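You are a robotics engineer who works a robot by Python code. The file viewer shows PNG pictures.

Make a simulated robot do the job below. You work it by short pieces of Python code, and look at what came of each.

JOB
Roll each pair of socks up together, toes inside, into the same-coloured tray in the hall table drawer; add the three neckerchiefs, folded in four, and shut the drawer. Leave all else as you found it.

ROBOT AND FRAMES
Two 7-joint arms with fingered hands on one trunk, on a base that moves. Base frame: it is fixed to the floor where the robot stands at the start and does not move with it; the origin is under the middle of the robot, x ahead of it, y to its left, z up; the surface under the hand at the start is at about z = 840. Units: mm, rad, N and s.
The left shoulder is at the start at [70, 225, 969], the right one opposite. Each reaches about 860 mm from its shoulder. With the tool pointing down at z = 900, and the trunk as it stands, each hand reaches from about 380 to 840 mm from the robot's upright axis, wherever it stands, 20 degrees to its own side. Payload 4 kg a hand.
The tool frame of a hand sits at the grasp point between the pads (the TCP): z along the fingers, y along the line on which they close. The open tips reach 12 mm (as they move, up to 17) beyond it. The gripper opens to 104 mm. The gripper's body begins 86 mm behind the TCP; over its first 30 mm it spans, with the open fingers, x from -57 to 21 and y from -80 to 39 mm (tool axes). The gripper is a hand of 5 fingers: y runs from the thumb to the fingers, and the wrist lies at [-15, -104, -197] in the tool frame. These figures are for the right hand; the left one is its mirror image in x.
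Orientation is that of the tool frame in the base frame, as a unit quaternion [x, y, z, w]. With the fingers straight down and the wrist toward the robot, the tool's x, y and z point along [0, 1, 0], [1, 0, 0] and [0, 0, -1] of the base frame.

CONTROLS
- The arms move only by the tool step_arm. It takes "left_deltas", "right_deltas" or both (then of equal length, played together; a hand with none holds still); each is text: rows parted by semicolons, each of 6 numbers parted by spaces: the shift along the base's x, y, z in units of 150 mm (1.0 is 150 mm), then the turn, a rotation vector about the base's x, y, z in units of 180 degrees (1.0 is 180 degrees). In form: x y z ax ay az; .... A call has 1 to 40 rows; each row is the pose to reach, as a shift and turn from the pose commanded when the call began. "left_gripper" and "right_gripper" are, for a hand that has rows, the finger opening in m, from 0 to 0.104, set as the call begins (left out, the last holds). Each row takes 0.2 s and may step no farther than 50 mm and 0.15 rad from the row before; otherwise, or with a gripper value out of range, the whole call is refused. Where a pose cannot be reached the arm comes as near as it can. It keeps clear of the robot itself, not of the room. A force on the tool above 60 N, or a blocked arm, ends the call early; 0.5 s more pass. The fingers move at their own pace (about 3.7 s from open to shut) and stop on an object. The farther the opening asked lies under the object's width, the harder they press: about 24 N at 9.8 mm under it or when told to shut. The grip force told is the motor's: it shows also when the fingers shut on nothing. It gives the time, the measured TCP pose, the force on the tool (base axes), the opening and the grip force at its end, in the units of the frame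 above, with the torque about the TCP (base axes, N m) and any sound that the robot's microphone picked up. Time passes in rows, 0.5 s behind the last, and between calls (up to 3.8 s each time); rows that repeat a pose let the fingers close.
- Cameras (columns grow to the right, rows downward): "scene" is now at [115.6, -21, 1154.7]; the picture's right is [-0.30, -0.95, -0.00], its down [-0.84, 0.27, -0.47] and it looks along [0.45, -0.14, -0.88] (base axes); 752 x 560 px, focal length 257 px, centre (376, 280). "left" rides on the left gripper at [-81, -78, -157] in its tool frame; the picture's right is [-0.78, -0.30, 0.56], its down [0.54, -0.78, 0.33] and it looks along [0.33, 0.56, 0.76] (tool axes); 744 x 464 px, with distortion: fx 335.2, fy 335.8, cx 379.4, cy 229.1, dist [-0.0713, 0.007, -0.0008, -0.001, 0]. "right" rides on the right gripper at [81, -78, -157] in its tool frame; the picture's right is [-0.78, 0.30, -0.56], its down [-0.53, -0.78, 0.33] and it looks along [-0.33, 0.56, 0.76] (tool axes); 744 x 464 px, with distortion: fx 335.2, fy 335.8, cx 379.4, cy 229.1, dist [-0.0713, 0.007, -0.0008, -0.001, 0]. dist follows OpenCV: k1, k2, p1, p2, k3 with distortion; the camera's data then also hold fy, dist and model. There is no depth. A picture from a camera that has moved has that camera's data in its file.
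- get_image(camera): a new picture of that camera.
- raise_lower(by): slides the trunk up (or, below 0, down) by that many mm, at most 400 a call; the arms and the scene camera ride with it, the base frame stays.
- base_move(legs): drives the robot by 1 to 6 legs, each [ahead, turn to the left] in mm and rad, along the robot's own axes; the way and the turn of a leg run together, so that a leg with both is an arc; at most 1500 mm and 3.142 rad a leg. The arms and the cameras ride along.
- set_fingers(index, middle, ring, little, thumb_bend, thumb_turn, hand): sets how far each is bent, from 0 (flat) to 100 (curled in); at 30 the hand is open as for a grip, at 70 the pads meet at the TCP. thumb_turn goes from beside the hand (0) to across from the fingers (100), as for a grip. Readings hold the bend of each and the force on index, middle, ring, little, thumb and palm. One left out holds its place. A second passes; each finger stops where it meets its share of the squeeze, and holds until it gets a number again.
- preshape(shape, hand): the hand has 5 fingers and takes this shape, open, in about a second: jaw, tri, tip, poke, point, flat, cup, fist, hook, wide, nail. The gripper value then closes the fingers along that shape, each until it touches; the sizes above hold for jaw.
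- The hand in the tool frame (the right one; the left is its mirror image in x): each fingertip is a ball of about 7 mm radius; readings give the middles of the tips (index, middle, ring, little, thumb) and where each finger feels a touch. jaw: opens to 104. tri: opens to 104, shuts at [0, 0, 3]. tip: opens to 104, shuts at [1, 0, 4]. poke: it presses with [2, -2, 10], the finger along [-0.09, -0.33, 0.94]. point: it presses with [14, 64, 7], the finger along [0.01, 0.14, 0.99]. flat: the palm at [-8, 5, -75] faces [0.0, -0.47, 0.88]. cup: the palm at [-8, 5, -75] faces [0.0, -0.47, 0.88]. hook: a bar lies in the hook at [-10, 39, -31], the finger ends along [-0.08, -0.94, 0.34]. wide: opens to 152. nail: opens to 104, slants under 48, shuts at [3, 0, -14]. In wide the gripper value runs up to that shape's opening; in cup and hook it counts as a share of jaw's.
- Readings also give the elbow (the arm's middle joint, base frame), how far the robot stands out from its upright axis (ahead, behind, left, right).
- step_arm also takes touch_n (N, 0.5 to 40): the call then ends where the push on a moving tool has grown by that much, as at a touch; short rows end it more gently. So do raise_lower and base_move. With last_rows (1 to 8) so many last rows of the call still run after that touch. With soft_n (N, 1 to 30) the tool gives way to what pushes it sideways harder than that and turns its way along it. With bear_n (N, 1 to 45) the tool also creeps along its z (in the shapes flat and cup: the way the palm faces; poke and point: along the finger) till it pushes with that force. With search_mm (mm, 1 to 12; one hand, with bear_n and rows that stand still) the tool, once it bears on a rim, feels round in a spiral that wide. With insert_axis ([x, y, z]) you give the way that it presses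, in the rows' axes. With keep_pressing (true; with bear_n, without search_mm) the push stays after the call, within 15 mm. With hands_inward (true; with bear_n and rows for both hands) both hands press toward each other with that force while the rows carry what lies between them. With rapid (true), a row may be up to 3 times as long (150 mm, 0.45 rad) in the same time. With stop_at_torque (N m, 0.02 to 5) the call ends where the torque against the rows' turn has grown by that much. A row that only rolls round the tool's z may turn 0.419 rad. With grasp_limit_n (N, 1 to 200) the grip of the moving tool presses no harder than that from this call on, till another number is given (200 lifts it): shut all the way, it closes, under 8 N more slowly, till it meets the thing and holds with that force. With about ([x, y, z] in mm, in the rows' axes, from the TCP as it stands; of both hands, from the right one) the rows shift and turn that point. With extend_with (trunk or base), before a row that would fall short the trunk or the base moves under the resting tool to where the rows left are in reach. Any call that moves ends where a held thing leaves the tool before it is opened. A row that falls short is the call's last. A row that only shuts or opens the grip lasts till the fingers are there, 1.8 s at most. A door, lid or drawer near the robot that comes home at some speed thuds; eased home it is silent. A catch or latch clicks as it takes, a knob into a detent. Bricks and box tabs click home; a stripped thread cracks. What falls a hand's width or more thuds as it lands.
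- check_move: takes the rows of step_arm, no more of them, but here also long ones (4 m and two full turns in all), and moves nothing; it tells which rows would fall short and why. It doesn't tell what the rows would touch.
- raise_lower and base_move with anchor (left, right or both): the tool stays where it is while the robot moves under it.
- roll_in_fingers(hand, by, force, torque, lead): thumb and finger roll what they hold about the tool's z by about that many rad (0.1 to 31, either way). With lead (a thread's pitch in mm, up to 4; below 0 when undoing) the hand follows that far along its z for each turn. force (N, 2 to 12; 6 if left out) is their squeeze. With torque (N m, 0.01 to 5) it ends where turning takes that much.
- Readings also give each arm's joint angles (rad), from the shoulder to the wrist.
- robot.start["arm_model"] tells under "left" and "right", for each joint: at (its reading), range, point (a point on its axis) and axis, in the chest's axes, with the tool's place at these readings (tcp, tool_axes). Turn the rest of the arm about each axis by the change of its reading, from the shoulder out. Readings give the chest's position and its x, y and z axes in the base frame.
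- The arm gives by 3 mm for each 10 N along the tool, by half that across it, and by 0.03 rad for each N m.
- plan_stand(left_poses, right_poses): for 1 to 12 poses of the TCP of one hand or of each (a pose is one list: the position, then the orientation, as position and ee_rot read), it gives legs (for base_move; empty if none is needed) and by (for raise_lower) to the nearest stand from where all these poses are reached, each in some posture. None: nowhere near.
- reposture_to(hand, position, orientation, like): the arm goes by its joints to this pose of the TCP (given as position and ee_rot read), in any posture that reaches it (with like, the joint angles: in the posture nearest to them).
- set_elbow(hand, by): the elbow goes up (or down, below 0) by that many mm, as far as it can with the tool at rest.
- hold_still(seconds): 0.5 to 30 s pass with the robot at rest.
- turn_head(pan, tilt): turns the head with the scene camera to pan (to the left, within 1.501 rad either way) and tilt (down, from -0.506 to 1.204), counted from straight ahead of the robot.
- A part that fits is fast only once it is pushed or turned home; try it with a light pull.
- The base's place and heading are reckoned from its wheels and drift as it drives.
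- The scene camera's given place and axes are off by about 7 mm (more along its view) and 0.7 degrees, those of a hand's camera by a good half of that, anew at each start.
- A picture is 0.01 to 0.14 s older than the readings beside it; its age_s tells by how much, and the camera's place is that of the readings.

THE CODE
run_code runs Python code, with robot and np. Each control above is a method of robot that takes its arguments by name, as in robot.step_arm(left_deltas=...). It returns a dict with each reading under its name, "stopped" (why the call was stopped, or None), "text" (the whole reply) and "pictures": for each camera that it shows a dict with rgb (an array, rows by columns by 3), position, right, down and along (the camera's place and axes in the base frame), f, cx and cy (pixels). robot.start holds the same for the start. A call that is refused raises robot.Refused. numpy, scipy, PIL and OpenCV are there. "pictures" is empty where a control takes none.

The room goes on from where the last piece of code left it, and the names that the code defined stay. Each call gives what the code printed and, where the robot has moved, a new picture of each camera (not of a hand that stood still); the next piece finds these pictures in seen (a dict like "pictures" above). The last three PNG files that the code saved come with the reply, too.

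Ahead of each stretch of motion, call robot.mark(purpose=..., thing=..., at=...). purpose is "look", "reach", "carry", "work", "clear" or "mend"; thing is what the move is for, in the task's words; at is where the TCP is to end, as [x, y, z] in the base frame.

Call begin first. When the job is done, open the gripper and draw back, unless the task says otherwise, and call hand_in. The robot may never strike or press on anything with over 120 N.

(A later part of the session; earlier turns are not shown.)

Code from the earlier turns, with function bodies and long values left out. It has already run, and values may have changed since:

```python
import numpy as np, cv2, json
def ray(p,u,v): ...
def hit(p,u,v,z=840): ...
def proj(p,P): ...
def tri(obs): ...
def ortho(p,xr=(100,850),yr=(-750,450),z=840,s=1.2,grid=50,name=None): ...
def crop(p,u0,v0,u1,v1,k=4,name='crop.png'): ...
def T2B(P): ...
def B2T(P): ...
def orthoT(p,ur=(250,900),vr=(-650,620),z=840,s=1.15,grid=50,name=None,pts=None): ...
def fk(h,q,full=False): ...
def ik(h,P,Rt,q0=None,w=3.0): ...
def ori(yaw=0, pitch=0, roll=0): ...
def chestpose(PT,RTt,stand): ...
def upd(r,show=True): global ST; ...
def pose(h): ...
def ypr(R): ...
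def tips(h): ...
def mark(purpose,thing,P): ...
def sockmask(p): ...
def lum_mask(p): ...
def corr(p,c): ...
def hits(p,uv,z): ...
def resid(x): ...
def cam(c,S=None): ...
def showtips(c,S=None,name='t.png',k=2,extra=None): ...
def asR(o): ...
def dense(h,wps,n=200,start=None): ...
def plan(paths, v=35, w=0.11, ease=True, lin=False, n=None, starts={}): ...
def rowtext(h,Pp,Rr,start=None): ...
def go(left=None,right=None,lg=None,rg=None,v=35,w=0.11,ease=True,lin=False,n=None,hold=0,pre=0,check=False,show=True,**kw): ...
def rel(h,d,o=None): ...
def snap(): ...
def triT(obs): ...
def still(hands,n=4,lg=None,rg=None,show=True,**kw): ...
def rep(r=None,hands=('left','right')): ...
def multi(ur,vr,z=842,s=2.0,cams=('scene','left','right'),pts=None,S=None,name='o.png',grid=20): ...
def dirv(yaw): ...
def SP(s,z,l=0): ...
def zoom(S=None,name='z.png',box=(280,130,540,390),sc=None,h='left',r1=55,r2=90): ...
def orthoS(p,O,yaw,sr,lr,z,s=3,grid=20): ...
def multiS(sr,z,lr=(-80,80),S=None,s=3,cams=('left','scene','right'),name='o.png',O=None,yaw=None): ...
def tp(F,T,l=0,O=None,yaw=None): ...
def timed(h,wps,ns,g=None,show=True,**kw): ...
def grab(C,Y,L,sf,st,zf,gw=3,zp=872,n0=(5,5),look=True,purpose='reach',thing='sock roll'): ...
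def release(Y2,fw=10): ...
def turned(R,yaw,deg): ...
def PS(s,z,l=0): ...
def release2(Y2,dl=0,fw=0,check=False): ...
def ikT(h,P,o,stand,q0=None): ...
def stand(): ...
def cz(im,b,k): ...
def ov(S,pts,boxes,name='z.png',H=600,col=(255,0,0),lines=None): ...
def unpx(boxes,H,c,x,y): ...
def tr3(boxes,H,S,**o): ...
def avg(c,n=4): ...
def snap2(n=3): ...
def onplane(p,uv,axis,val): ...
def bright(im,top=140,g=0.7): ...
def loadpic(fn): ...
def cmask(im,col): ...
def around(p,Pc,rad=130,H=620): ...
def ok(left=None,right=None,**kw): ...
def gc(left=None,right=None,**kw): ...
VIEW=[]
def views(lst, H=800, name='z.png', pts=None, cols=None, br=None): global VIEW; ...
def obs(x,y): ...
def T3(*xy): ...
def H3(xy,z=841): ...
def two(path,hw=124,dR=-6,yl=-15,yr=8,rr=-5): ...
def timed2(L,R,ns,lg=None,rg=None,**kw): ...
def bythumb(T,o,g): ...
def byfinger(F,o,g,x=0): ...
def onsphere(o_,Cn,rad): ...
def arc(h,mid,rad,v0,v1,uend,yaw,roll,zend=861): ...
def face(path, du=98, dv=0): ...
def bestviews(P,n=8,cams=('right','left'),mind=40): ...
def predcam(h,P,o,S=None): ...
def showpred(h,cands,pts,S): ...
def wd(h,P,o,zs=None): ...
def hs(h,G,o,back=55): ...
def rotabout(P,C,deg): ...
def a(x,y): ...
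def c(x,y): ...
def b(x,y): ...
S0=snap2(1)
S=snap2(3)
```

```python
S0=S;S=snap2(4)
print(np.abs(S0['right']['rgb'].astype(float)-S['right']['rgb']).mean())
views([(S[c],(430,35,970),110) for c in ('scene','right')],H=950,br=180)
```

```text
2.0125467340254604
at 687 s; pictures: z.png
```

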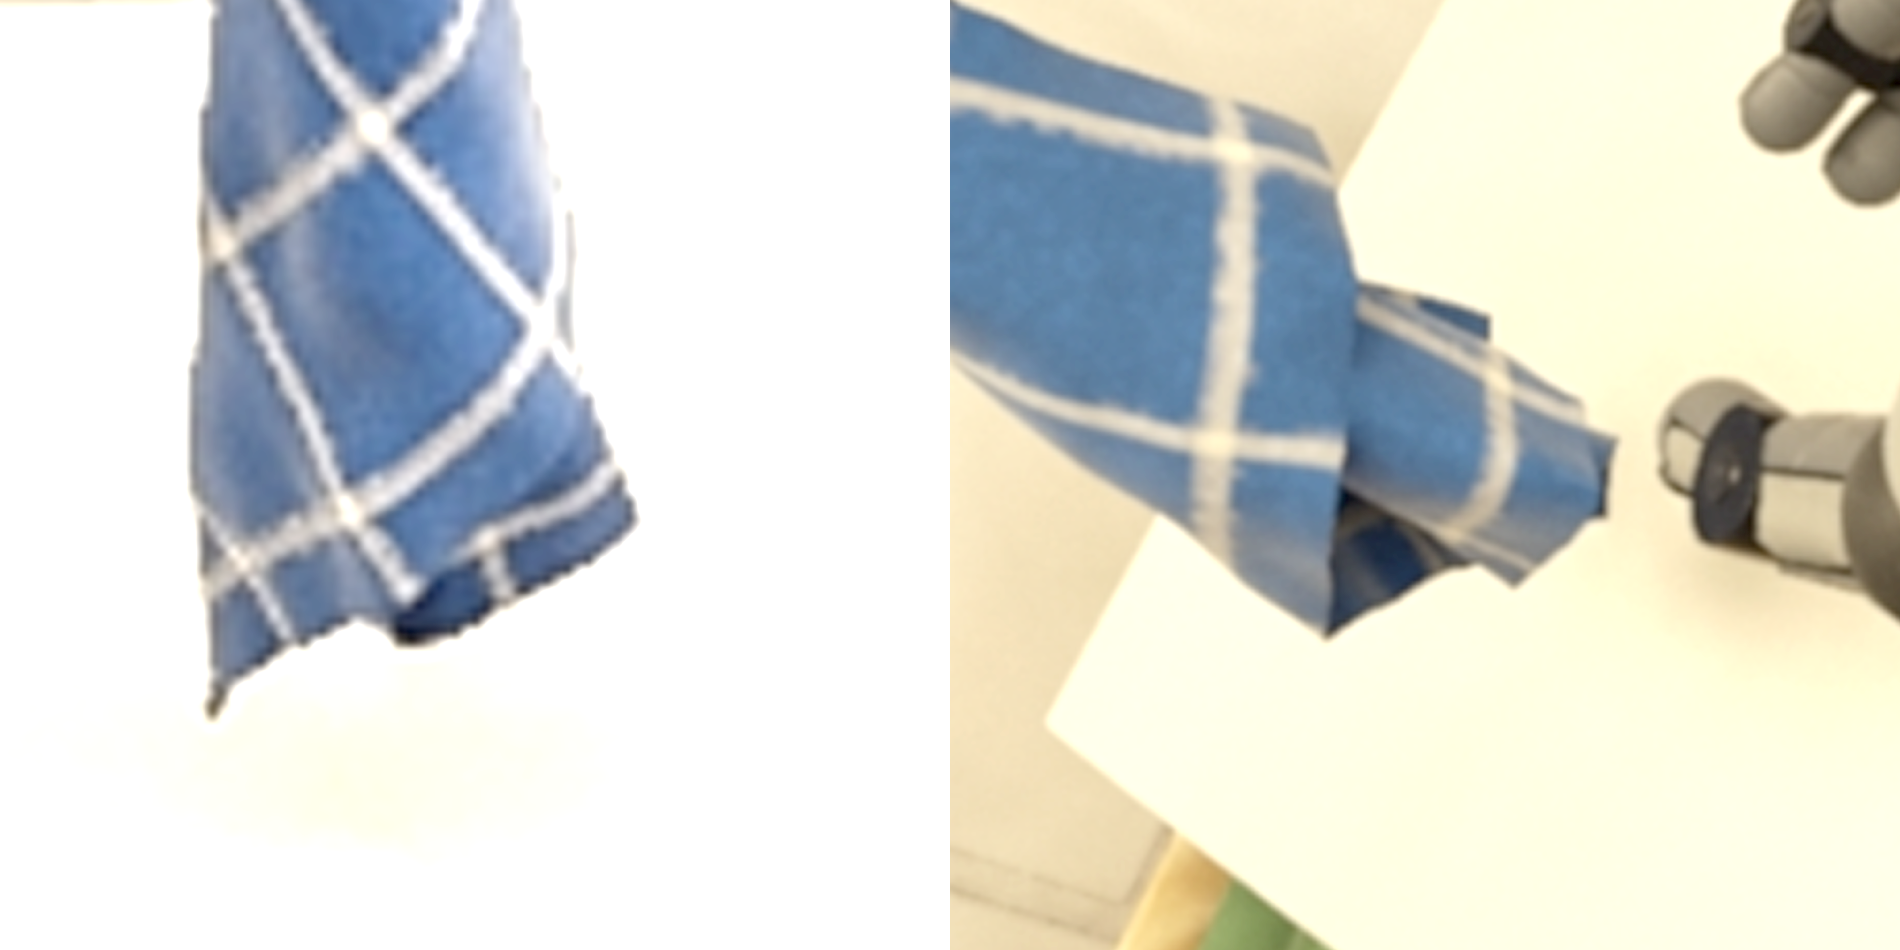

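```python
print(pose('left')[0], ypr(pose('left')[1]))
print(pose('right')[0], ypr(pose('right')[1]))
```

```text
[ 430.03103402   50.46236001 1240.2       ] [-82.31419513 -36.16664264   0.25928018]
[ 450.12477275 -124.66165794 1019.8       ] [ 4.68928618  0.1936494  80.13500981]
at 687 s; pictures: none, as the robot has not moved
```

```python
S=snap2(3)
from PIL import Image
print({k:(v['rgb'].shape) for k,v in S.items()})
Image.fromarray(np.ascontiguousarray(S['scene']['rgb']).astype(np.uint8)).resize((1504,1120),Image.LANCZOS).save('s.png')
Image.fromarray(np.ascontiguousarray(S['right']['rgb']).astype(np.uint8)).resize((1488,928),Image.LANCZOS).save('r.png')
Image.fromarray(np.ascontiguousarray(S['left']['rgb']).astype(np.uint8)).resize((1488,928),Image.LANCZOS).save('l.png')
```

```text
{'scene': (560, 752, 3), 'left': (464, 744, 3), 'right': (464, 744, 3)}
at 687 s; pictures: s.png, r.png, l.png
```

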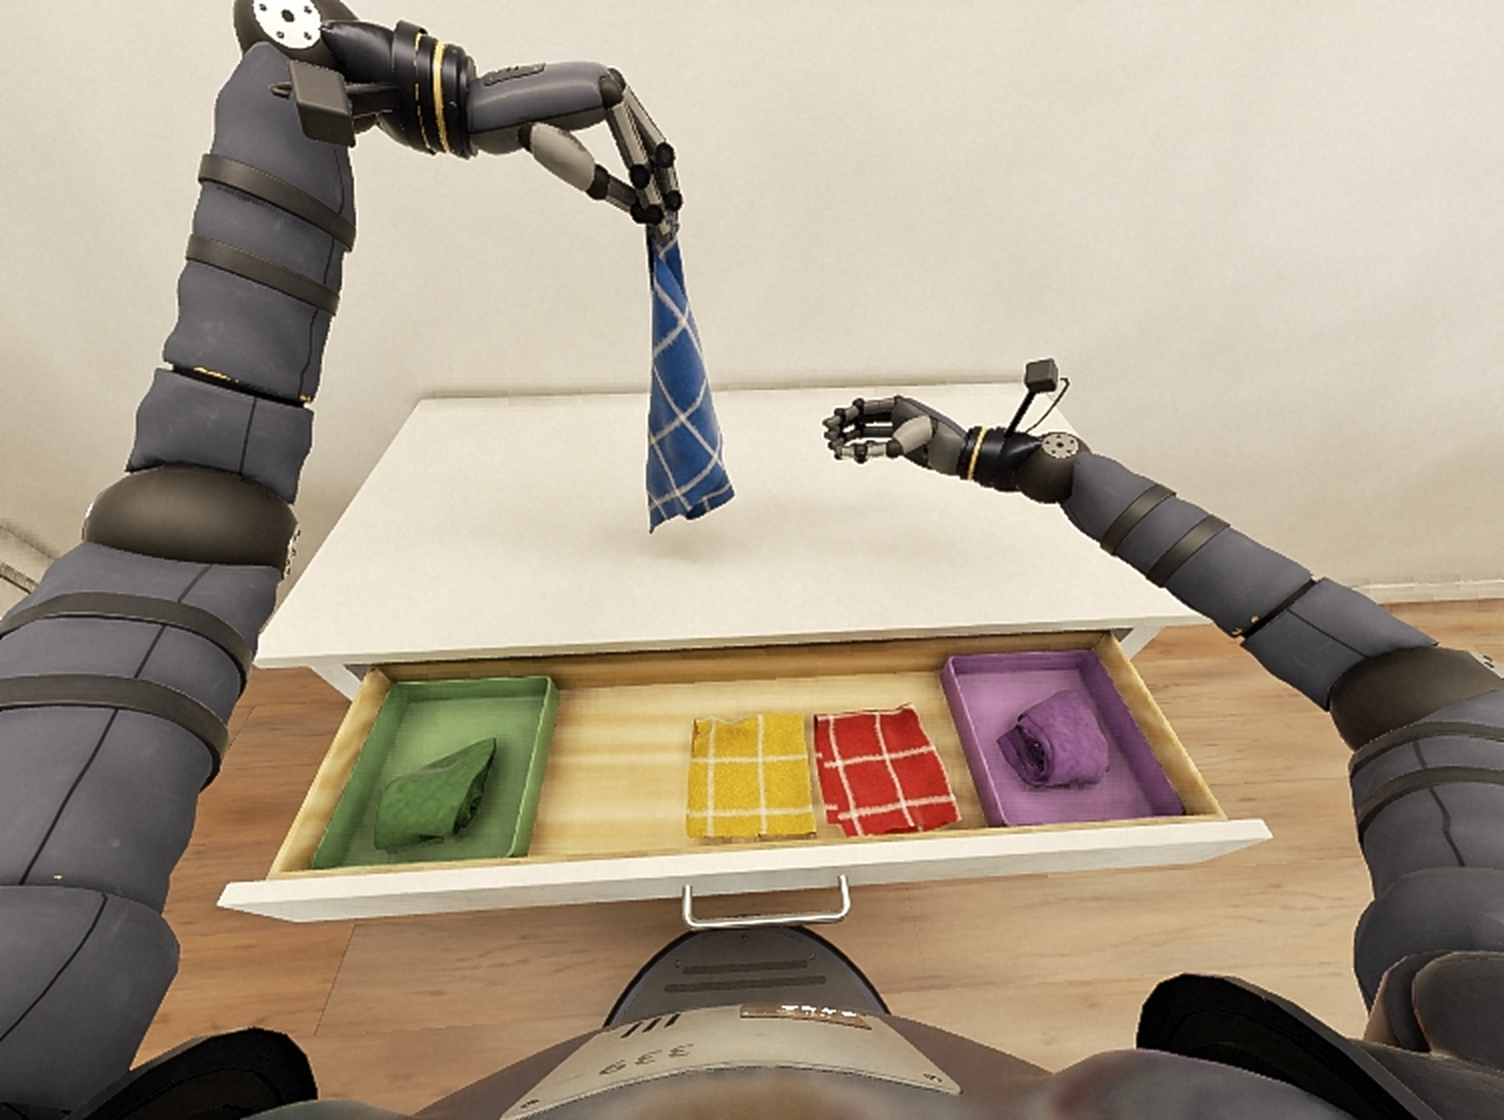

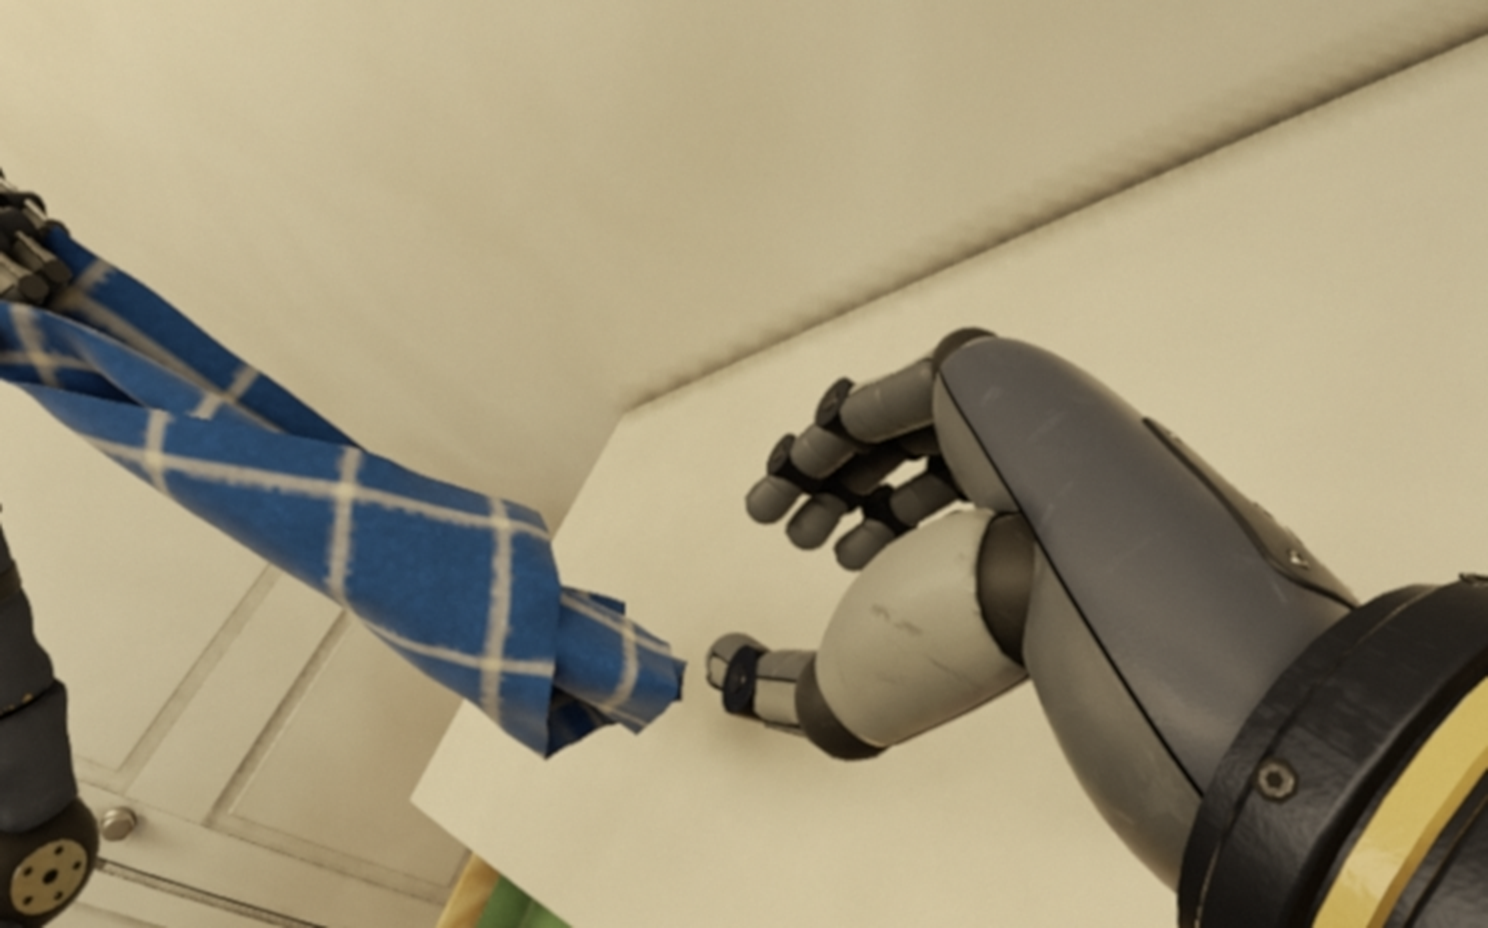

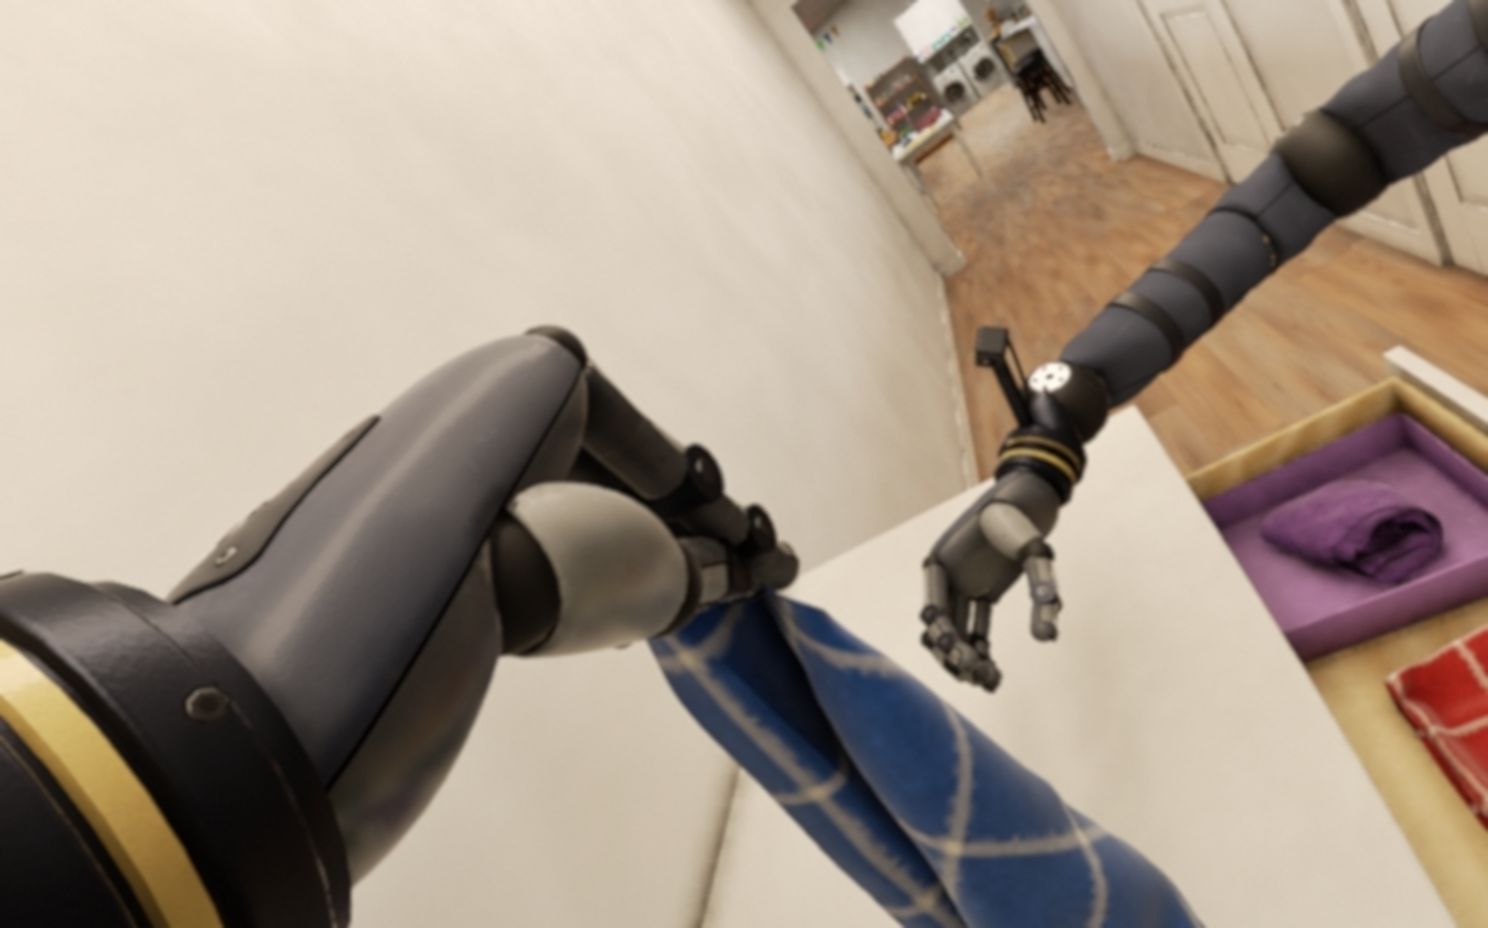

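```python
views([(S['scene'],(440,30,1020),150),(S['right'],(440,20,1020),150)],H=950,br=215)
```

```text
at 687 s; pictures: z.png
```

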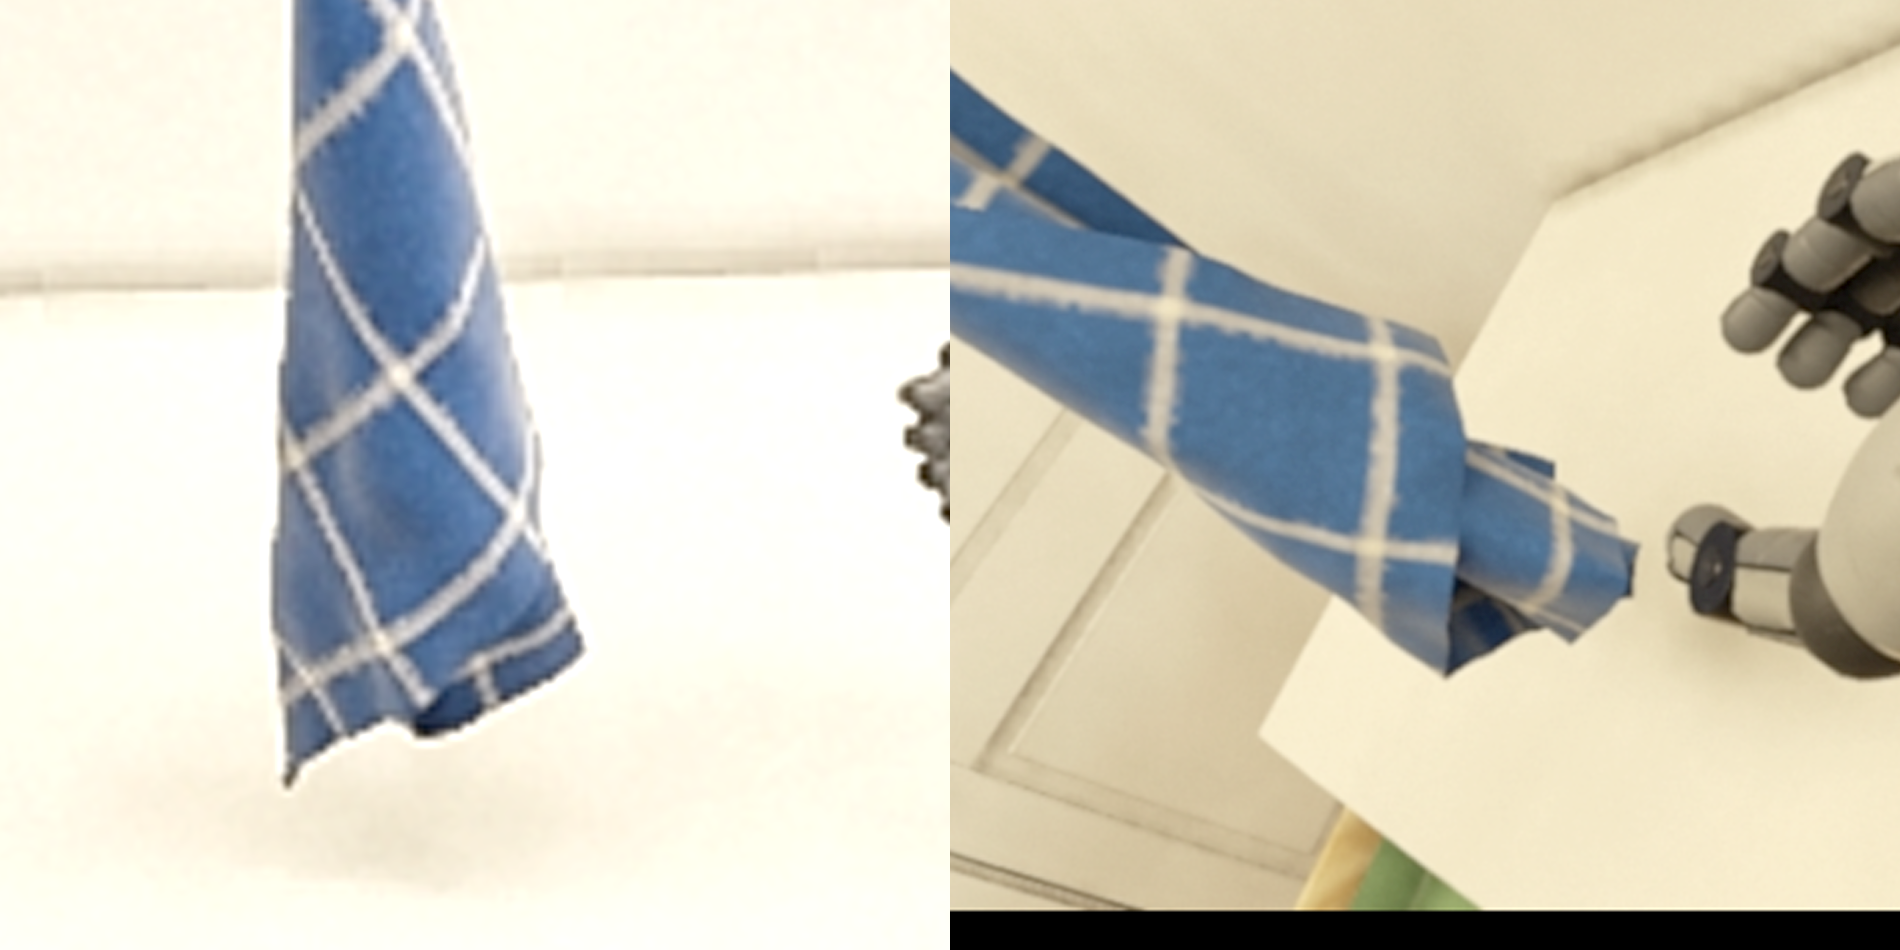

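```python
A=T3((520,515),(1370,548));print('next cross bottom',A)
B=T3((535,430),(1385,355));print('R cross',B)
Cc=T3((460,320),(1160,445));print('diag cross',Cc)
Cc2=T3((485,240),(1173,308));print('hem1 cross',Cc2)
print('bottom hem pt',T3((545,555),(1455,552)))
print('low corner',T3((583,650),(1575,640)))
print('low corner',T3((288,785),(1448,675)))
```

```text
next cross bottom (array([ 412.4,   15.8, 1025.2]), array([0.3, 0.3]))
R cross (array([ 455.5,   11.2, 1042. ]), array([13.7, 13.7]))
diag cross (array([ 412.2,   28.6, 1090.7]), array([1.2, 1.2]))
hem1 cross (array([ 441.6,   21.1, 1104.8]), array([4.9, 4.9]))
bottom hem pt (array([ 422. ,    9.2, 1002.5]), array([0.7, 0.7]))
low corner (array([416.6,  -3.3, 961.3]), array([3.8, 3.8]))
low corner (array([389.8,  98.1, 939.5]), array([3.3, 3.3]))
at 687 s; pictures: none, as the robot has not moved
```

```python
A_=np.array([412.4,15.8,1025.2]);D_=np.array([412.2,28.6,1090.7])
for rad in (58,60,62):
    print(rad,'R cross',onsphere(obs(1385,355),A_,rad),' hem1 cross',onsphere(obs(1173,308),D_,rad))
o,d=ray(*obs(1385,355));print(B2T(o),B2T(d))
print(tips('left'))
print(tips('right'))
```

```text
58 R cross [array([ 462.6,    9.3, 1054. ]), array([ 462.6,    9.3, 1054. ])]  hem1 cross [array([ 435.7,  -20.2, 1111.5]), array([ 453.3,   66.4, 1106.4])]
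60 R cross [array([ 458.8,   -4.4, 1057.5]), array([ 466.4,   22.9, 1050.4])]  hem1 cross [array([ 435.2,  -22.7, 1111.7]), array([ 453.8,   68.9, 1106.3])]
62 R cross [array([ 457. ,  -10.7, 1059.1]), array([ 468.1,   29.3, 1048.8])]  hem1 cross [array([ 434.7,  -25.2, 1111.8]), array([ 454.3,   71.4, 1106.1])]
[ 384.42540194 -272.11416784 1126.4       ] [ 0.25972371  0.93518224 -0.24078574]
[[ 424.10341712   48.11937093 1237.93863758]
 [ 445.24104505   44.89182535 1237.9989302 ]
 [ 458.30618362   54.77827713 1240.36963165]
 [ 470.88423324   61.38903148 1250.75859669]
 [ 434.65009531   47.70659547 1240.19411879]]
[[ 473.48881156 -118.15508426 1025.01403772]
 [ 473.53668954 -120.68238017 1007.58904179]
 [ 474.88494181 -125.53135944  992.00220068]
 [ 478.41626482 -142.18820004  979.50382403]
 [ 425.05144513 -123.56796775 1019.84565056]]
at 687 s; pictures: none, as the robot has not moved
```

```python
am=robot.start['arm_model']
print([ (np.round(j['range'],2)) for j in am['left']['joints']] if 'joints' in am['left'] else am['left'])
print('R tip',onsphere(obs(1440,340),np.array([462,8,1054.]),30))
for P,o in [((380,50,1240),(-125,-36,0)),((360,50,1240),(-135,-36,0)),((340,50,1240),(-145,-36,0)),((330,50,1240),(-155,-36,0)),((350,50,1240),(-140,-25,0)),((340,60,1240),(-150,-20,0))]:
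    print(P,o,wd('left',P,o),ok(left=[(P,ori(*o))]))
for P,o in [((370,-10,1050),(30,0,80)),((370,-10,1050),(45,0,80)),((360,-10,1050),(60,0,80)),((400,-60,1050),(45,0,80))]:
    print(P,o,wd('right',P,o),ok(right=[(P,ori(*o))]))
```

```text
{'at': [1.66644, 0.41766, -1.12486, 1.49435, 1.05435, -1.71095, 0.92712], 'range': [[-1.15192, 2.96706], [-0.40143, 2.56563], [-2.56563, 2.56563], [0.03491, 2.51327], [-2.86234, 2.86234], [-2.00713, 2.00713], [-3.00197, 3.00197]], 'point': [[69.8, 155.1, 0.1], [69.8, 225.1, 0.1], [159.9, 265.3, 8.7], [376.5, 342.5, 38.2], [433.0, 273.4, 85.8], [515.6, 106.6, 184.8], [548.7, 106.6, 140.8]], 'axis': [[0.0, -1.0, 0.0001], [-0.0956, 0.0001, 0.9954], [-0.9098, -0.4057, -0.0873], [0.2604, -0.3943, -0.8813], [-0.3917, 0.7912, -0.4697], [-0.6388, -0.6012, -0.48], [-0.601, 0.0004, 0.7993]], 'slides': [False, False, False, False, False, False, False], 'tcp': [619.9, 91.5, -12.5], 'tool_axes': [[-0.0009, 1.0, -0.0012], [1.0, 0.0009, -0.001], [-0.001, -0.0012, -1.0]]}
R tip [array([ 466.1,  -21.6, 1050.9]), array([ 481. ,   24. , 1037.2])]
(380, 50, 1240) (-125, -36, 0) 634 True
CHECK: left hand would fall short: row 9, 10 (row 9: joint 5, 6 at its end (1 is at the shoulder); short by 5.0 mm and 0.07 rad; the last pose is in reach with the trunk moved by 100.0 mm; with extend_with the robot looks for a place from which the rows are in reach)
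(360, 50, 1240) (-135, -36, 0) 641 False
CHECK: left hand would fall short: row 10, 11, 12 (row 10: joint 5, 6 at its end (1 is at the shoulder); short by 7.0 mm and 0.105 rad; the last pose is in reach with the trunk moved by 200.0 mm; with extend_with the robot looks for a place from which the rows are in reach)
(340, 50, 1240) (-145, -36, 0) 644 False
CHECK: left hand would fall short: row 10, 11, 12, 13, 14 (row 10: joint 5, 6 at its end (1 is at the shoulder); short by 8.0 mm and 0.122 rad; no clear posture reaches the last pose from here; it does with the base 100.0 mm ahead and 0.0 to the left; it does with the tool turned by [-0.227, -0.419, 0.209] rad about the base axes; with extend_with the robot looks for a place from which the rows are in reach)
(330, 50, 1240) (-155, -36, 0) 653 False
CHECK: left hand would fall short: row 9, 10, 11 (row 9: joint 5, 6 at its end (1 is at the shoulder); short by 3.0 mm and 0.035 rad; the last pose is in reach with the trunk moved by 100.0 mm; with extend_with the robot looks for a place from which the rows are in reach)
(350, 50, 1240) (-140, -25, 0) 639 False
CHECK: left hand would fall short: row 10, 11, 12, 13 (row 10: joint 5, 6 at its end (1 is at the shoulder); short by 8.0 mm and 0.105 rad; the last pose is in reach with the trunk moved by 150.0 mm; with extend_with the robot looks for a place from which the rows are in reach)
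(340, 60, 1240) (-150, -20, 0) 642 False
(370, -10, 1050) (30, 0, 80) 492 True
(370, -10, 1050) (45, 0, 80) 548 True
(360, -10, 1050) (60, 0, 80) 591 True
(400, -60, 1050) (45, 0, 80) 580 True
at 687 s; pictures: scene
```

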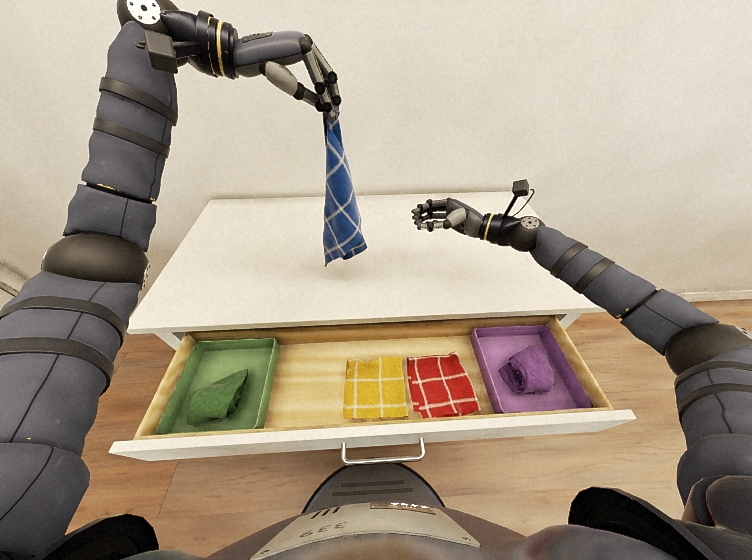

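```python
L=[((368,50,1240),ori(-125,-36,0))];R=[((415,-68,1052),ori(45,0,80))]
if ok(L,R,v=14,w=0.075):
    mark('reach','blue neckerchief corner',(415,-68,1052))
    r=go(L,R,rg=28,v=14,w=0.075)
```

```text
t 689.7 stopped: None {}
  left P [ 368.3   50.5 1239.1] ypr [-125.1  -36.    -0.3] F [-1.  -0.2  0.4] w 0.0 gf 23.5 ff [0.0, 0.1, 0.0, 0.0, 0.1, 0.0] q [ 1.63  0.15 -0.7   0.59  2.27 -2.01 -1.15]
  right P [ 415.   -68.3 1052.2] ypr [45.2  0.1 80.1] F [-3.3 -1.   0.1] w 29.2 gf 0.1 ff [0.0, 0.1, 0.0, 0.0, 0.0, 0.1] q [ 1.18  0.47 -0.99  0.88  2.48 -1.42 -0.02]
  rows 12 wall 12s
at 690 s; pictures: scene, right, left
```

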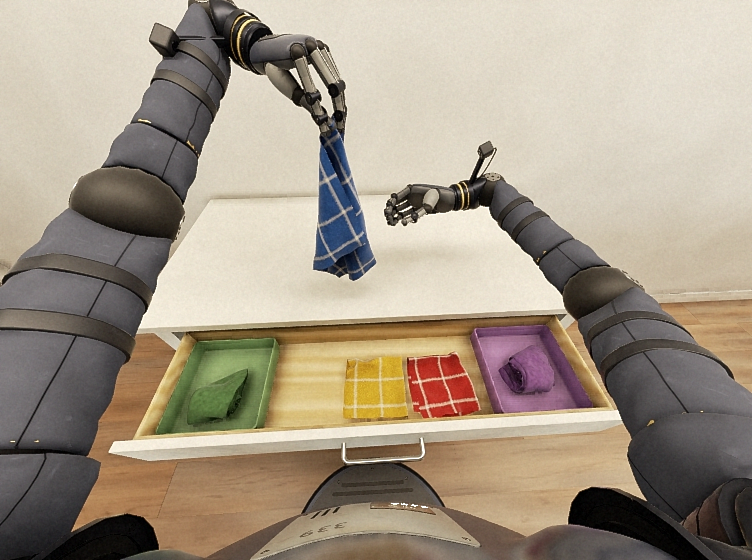

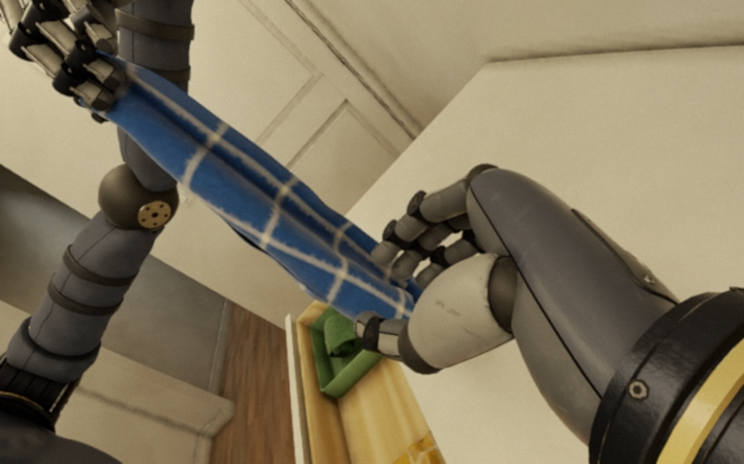

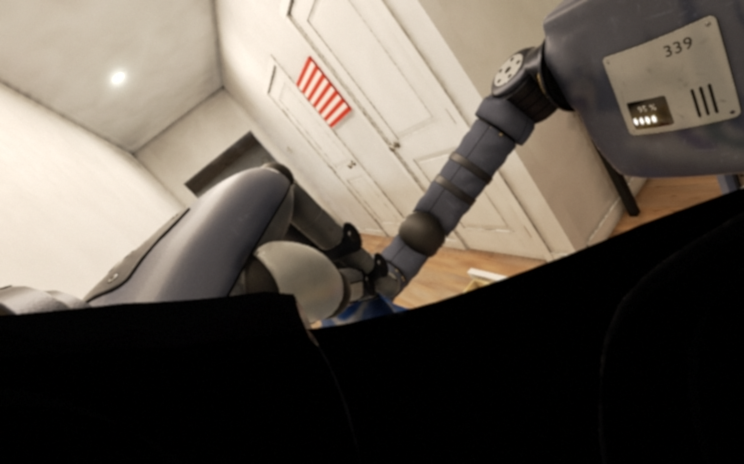

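```python
S=snap2(3)
views([(S['scene'],(375,10,1040),130),(S['right'],(375,10,1040),130)],H=950,br=215)
```

```text
at 692 s; pictures: z.png
```

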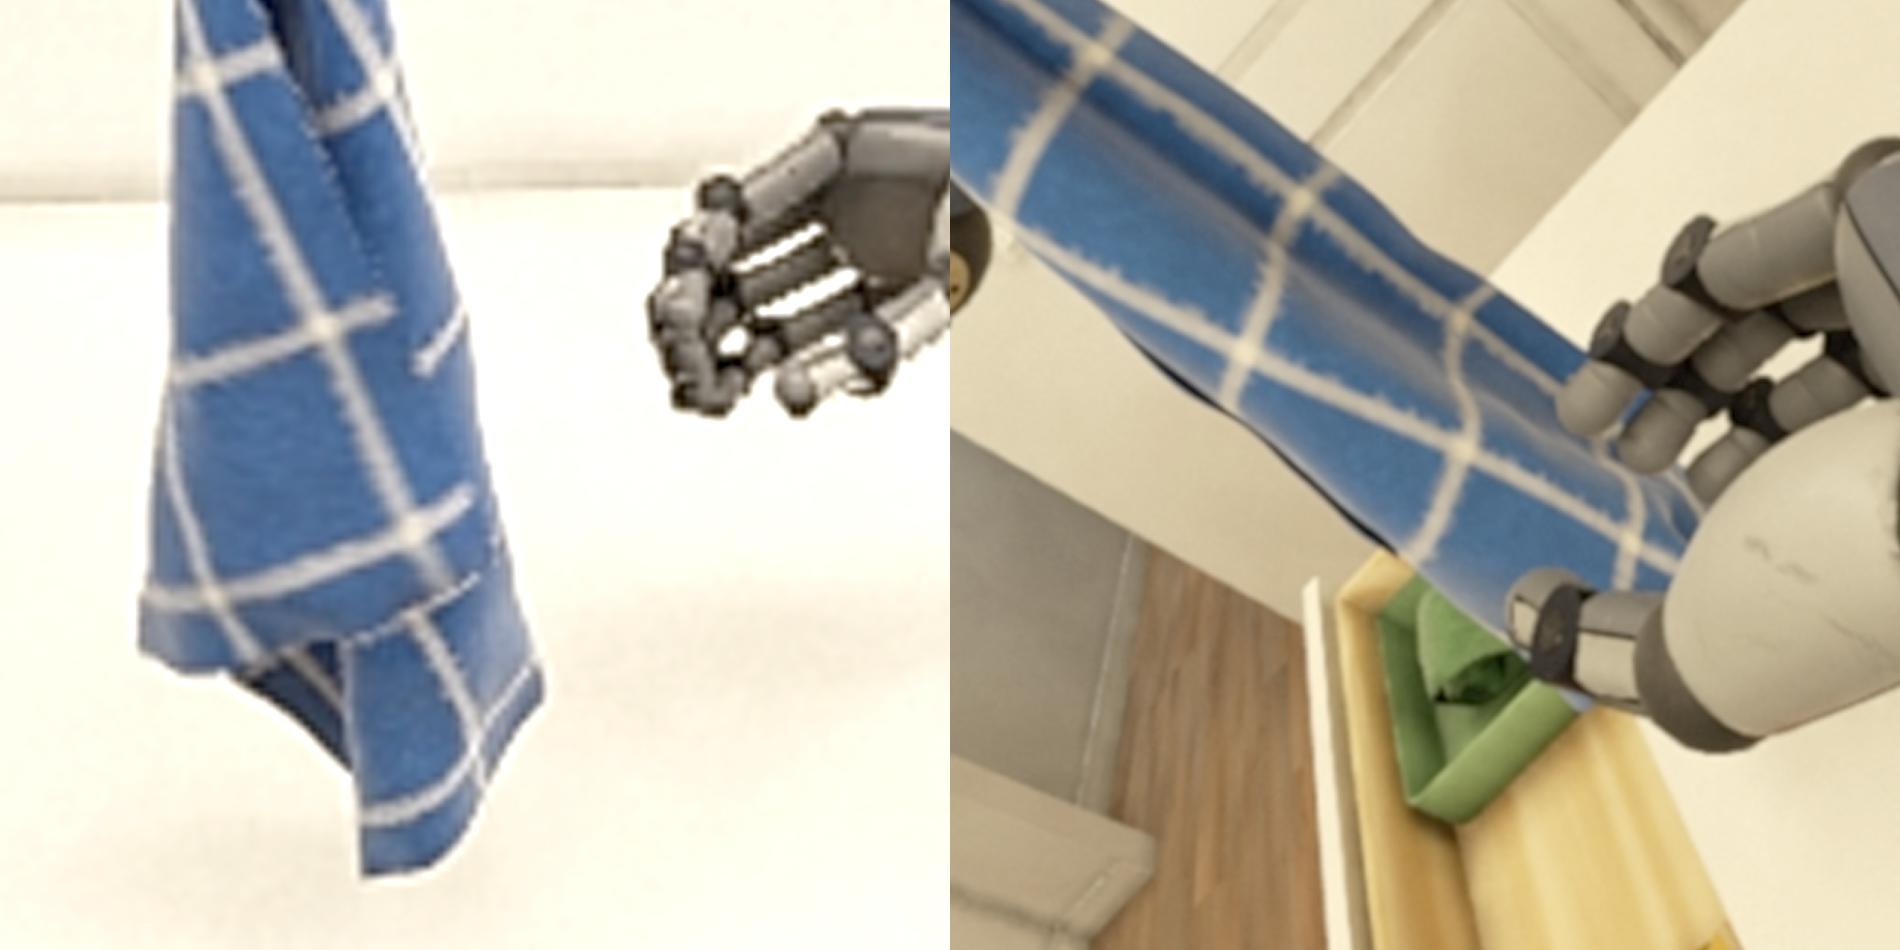

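```python
def epi(a,ts):
    o,d=ray(*obs(*a));o=B2T(o);d=B2T(d)
    return [o+d*t for t in ts],o,d
for nm,a in [('hemA',(270,50)),('hemB',(390,305)),('hemC',(470,495)),('tip',(495,565)),('Rcross',(412,528)),('cross2',(325,330)),('next',(215,600))]:
    o,d=ray(*obs(*a));o=B2T(o);d=B2T(d)
    out=[]
    for u in (300,315,330,345,360):
        q=o+d*(u-o[0])/d[0]
        p,u0,v0,k,ox,oy,H=VIEW[1];x,y=proj(p,T2B(q));out.append((tuple(q.round()),round((x-u0)*k+ox),round((y-v0)*k+oy)))
    print(nm,[(int(a_[0][0]),int(a_[0][1]),int(a_[0][2]),a_[1],a_[2]) for a_ in out])
print('inner cross',T3((382,80),(1245,360)))
print('inner line',T3((465,315),(1463,448)))
print('inner line b',T3((420,370),(1420,555)))
print('inner line c',T3((320,130),(1228,405)))
V0=list(VIEW)
c=S['right']
im=bright(cv2.resize(c['rgb'][190:370,200:430],None,fx=7,fy=7,interpolation=cv2.INTER_CUBIC),215)
Image.fromarray(im).save('r.png')
```

```text
hemA [(300, 41, 1199, 733, 283), (315, 43, 1192, 799, 255), (330, 45, 1184, 864, 228), (345, 47, 1177, 929, 201), (360, 49, 1169, 993, 174)]
hemB [(300, 24, 1144, 916, 438), (315, 25, 1134, 987, 416), (330, 26, 1124, 1058, 395), (345, 27, 1114, 1128, 373), (360, 28, 1105, 1197, 353)]
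hemC [(300, 10, 1094, 1081, 568), (315, 10, 1082, 1156, 551), (330, 10, 1070, 1230, 534), (345, 11, 1057, 1303, 517), (360, 11, 1045, 1374, 501)]
tip [(300, 5, 1073, 1148, 617), (315, 5, 1060, 1225, 601), (330, 5, 1047, 1299, 586), (345, 5, 1034, 1372, 571), (360, 6, 1020, 1443, 556)]
Rcross [(300, 23, 1085, 1118, 554), (315, 24, 1072, 1190, 537), (330, 25, 1060, 1261, 521), (345, 26, 1047, 1330, 505), (360, 27, 1035, 1396, 489)]
cross2 [(300, 38, 1139, 952, 424), (315, 39, 1129, 1021, 403), (330, 41, 1118, 1089, 382), (345, 43, 1108, 1155, 362), (360, 44, 1098, 1220, 342)]
next [(300, 71, 1065, 1191, 498), (315, 74, 1052, 1254, 483), (330, 78, 1038, 1314, 468), (345, 81, 1025, 1373, 453), (360, 84, 1011, 1429, 439)]
inner cross (array([ 384.5,   17.4, 1121.2]), array([26.7, 26.7]))
inner line (array([ 400.2,    2.5, 1057.3]), array([16.3, 16.3]))
inner line b (array([ 373.6,    8.1, 1050.5]), array([25.6, 25.6]))
inner line c (array([ 368.6,   30.2, 1115.4]), array([29.1, 29.1]))
at 692 s; pictures: r.png
```

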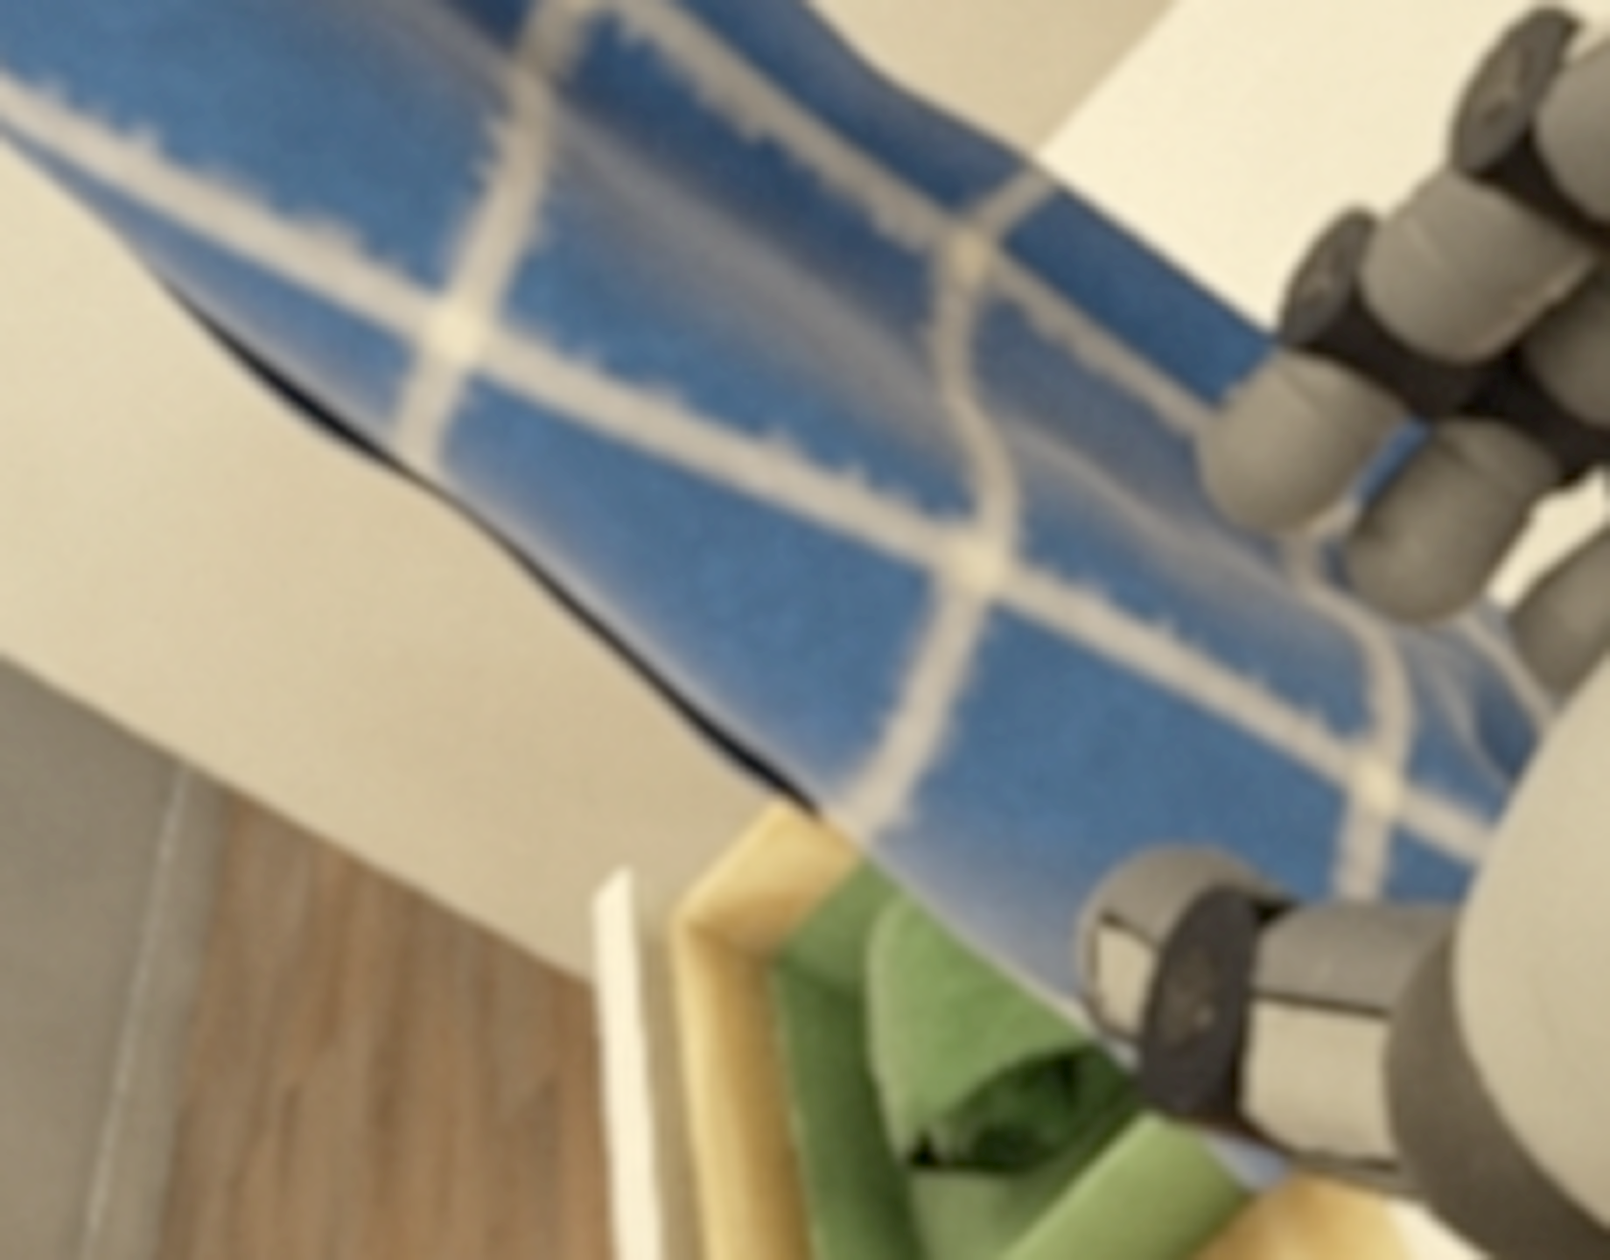

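```python
VIEW=V0
for nm,a in [('innercross',(382,80)),('innerline top',(320,130)),('il2 right',(465,315)),('il2 left',(420,370)),('il3',(495,545)),('lowcross',(412,618)),('low2',(478,745)),('lowright',(545,690)),('lowtip',(362,878))]:
    o,d=ray(*obs(*a));o=B2T(o);d=B2T(d)
    out=[]
    for u in (345,360,375,390,405,420):
        q=o+d*(u-o[0])/d[0]
        p,u0,v0,k,ox,oy,H=VIEW[1];x,y=proj(p,T2B(q));out.append((int(q[0]),int(round(q[1])),int(round(q[2])),round((x-u0)*k+ox),round((y-v0)*k+oy)))
    print(nm,out)
views([(S['scene'],(375,30,1090),230),(S['right'],(375,30,1090),230)],H=950,br=215)
```

```text
innercross [(345, 24, 1170, 927, 246), (360, 25, 1162, 996, 219), (375, 26, 1154, 1065, 192), (390, 27, 1146, 1132, 166), (405, 28, 1139, 1199, 141), (420, 29, 1131, 1265, 116)]
innerline top [(345, 38, 1159, 985, 255), (360, 40, 1150, 1051, 230), (375, 41, 1142, 1116, 206), (390, 43, 1134, 1181, 182), (405, 44, 1126, 1244, 159), (420, 46, 1118, 1306, 137)]
il2 right [(345, 9, 1111, 1130, 411), (360, 10, 1101, 1203, 390), (375, 10, 1091, 1275, 370), (390, 11, 1081, 1345, 349), (404, 11, 1071, 1414, 330), (420, 11, 1061, 1481, 310)]
il2 left [(345, 21, 1096, 1185, 422), (359, 22, 1085, 1255, 403), (375, 23, 1075, 1323, 384), (390, 23, 1064, 1390, 366), (404, 24, 1054, 1455, 348), (420, 25, 1043, 1518, 330)]
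il3 [(345, 5, 1040, 1353, 559), (360, 5, 1028, 1424, 544), (375, 6, 1015, 1493, 529), (390, 6, 1002, 1560, 514), (405, 6, 989, 1626, 500), (420, 6, 976, 1689, 486)]
lowcross [(345, 29, 1016, 1410, 553), (360, 30, 1002, 1475, 539), (375, 31, 988, 1538, 525), (390, 32, 974, 1598, 512), (405, 33, 961, 1656, 499), (419, 34, 947, 1712, 487)]
low2 [(345, 13, 964, 1537, 658), (360, 14, 949, 1602, 646), (375, 14, 933, 1665, 635), (389, 15, 917, 1725, 624), (405, 15, 901, 1783, 613), (420, 15, 886, 1838, 602)]
lowright [(345, -7, 986, 1502, 673), (360, -7, 971, 1573, 661), (375, -8, 956, 1641, 649), (390, -8, 941, 1707, 636), (405, -8, 926, 1770, 625), (420, -8, 911, 1832, 613)]
lowtip [(345, 52, 906, 1620, 654), (360, 54, 888, 1675, 644), (375, 56, 870, 1728, 634), (390, 58, 852, 1778, 625), (404, 60, 833, 1826, 616), (420, 62, 815, 1872, 607)]
at 692 s; pictures: z.png
```

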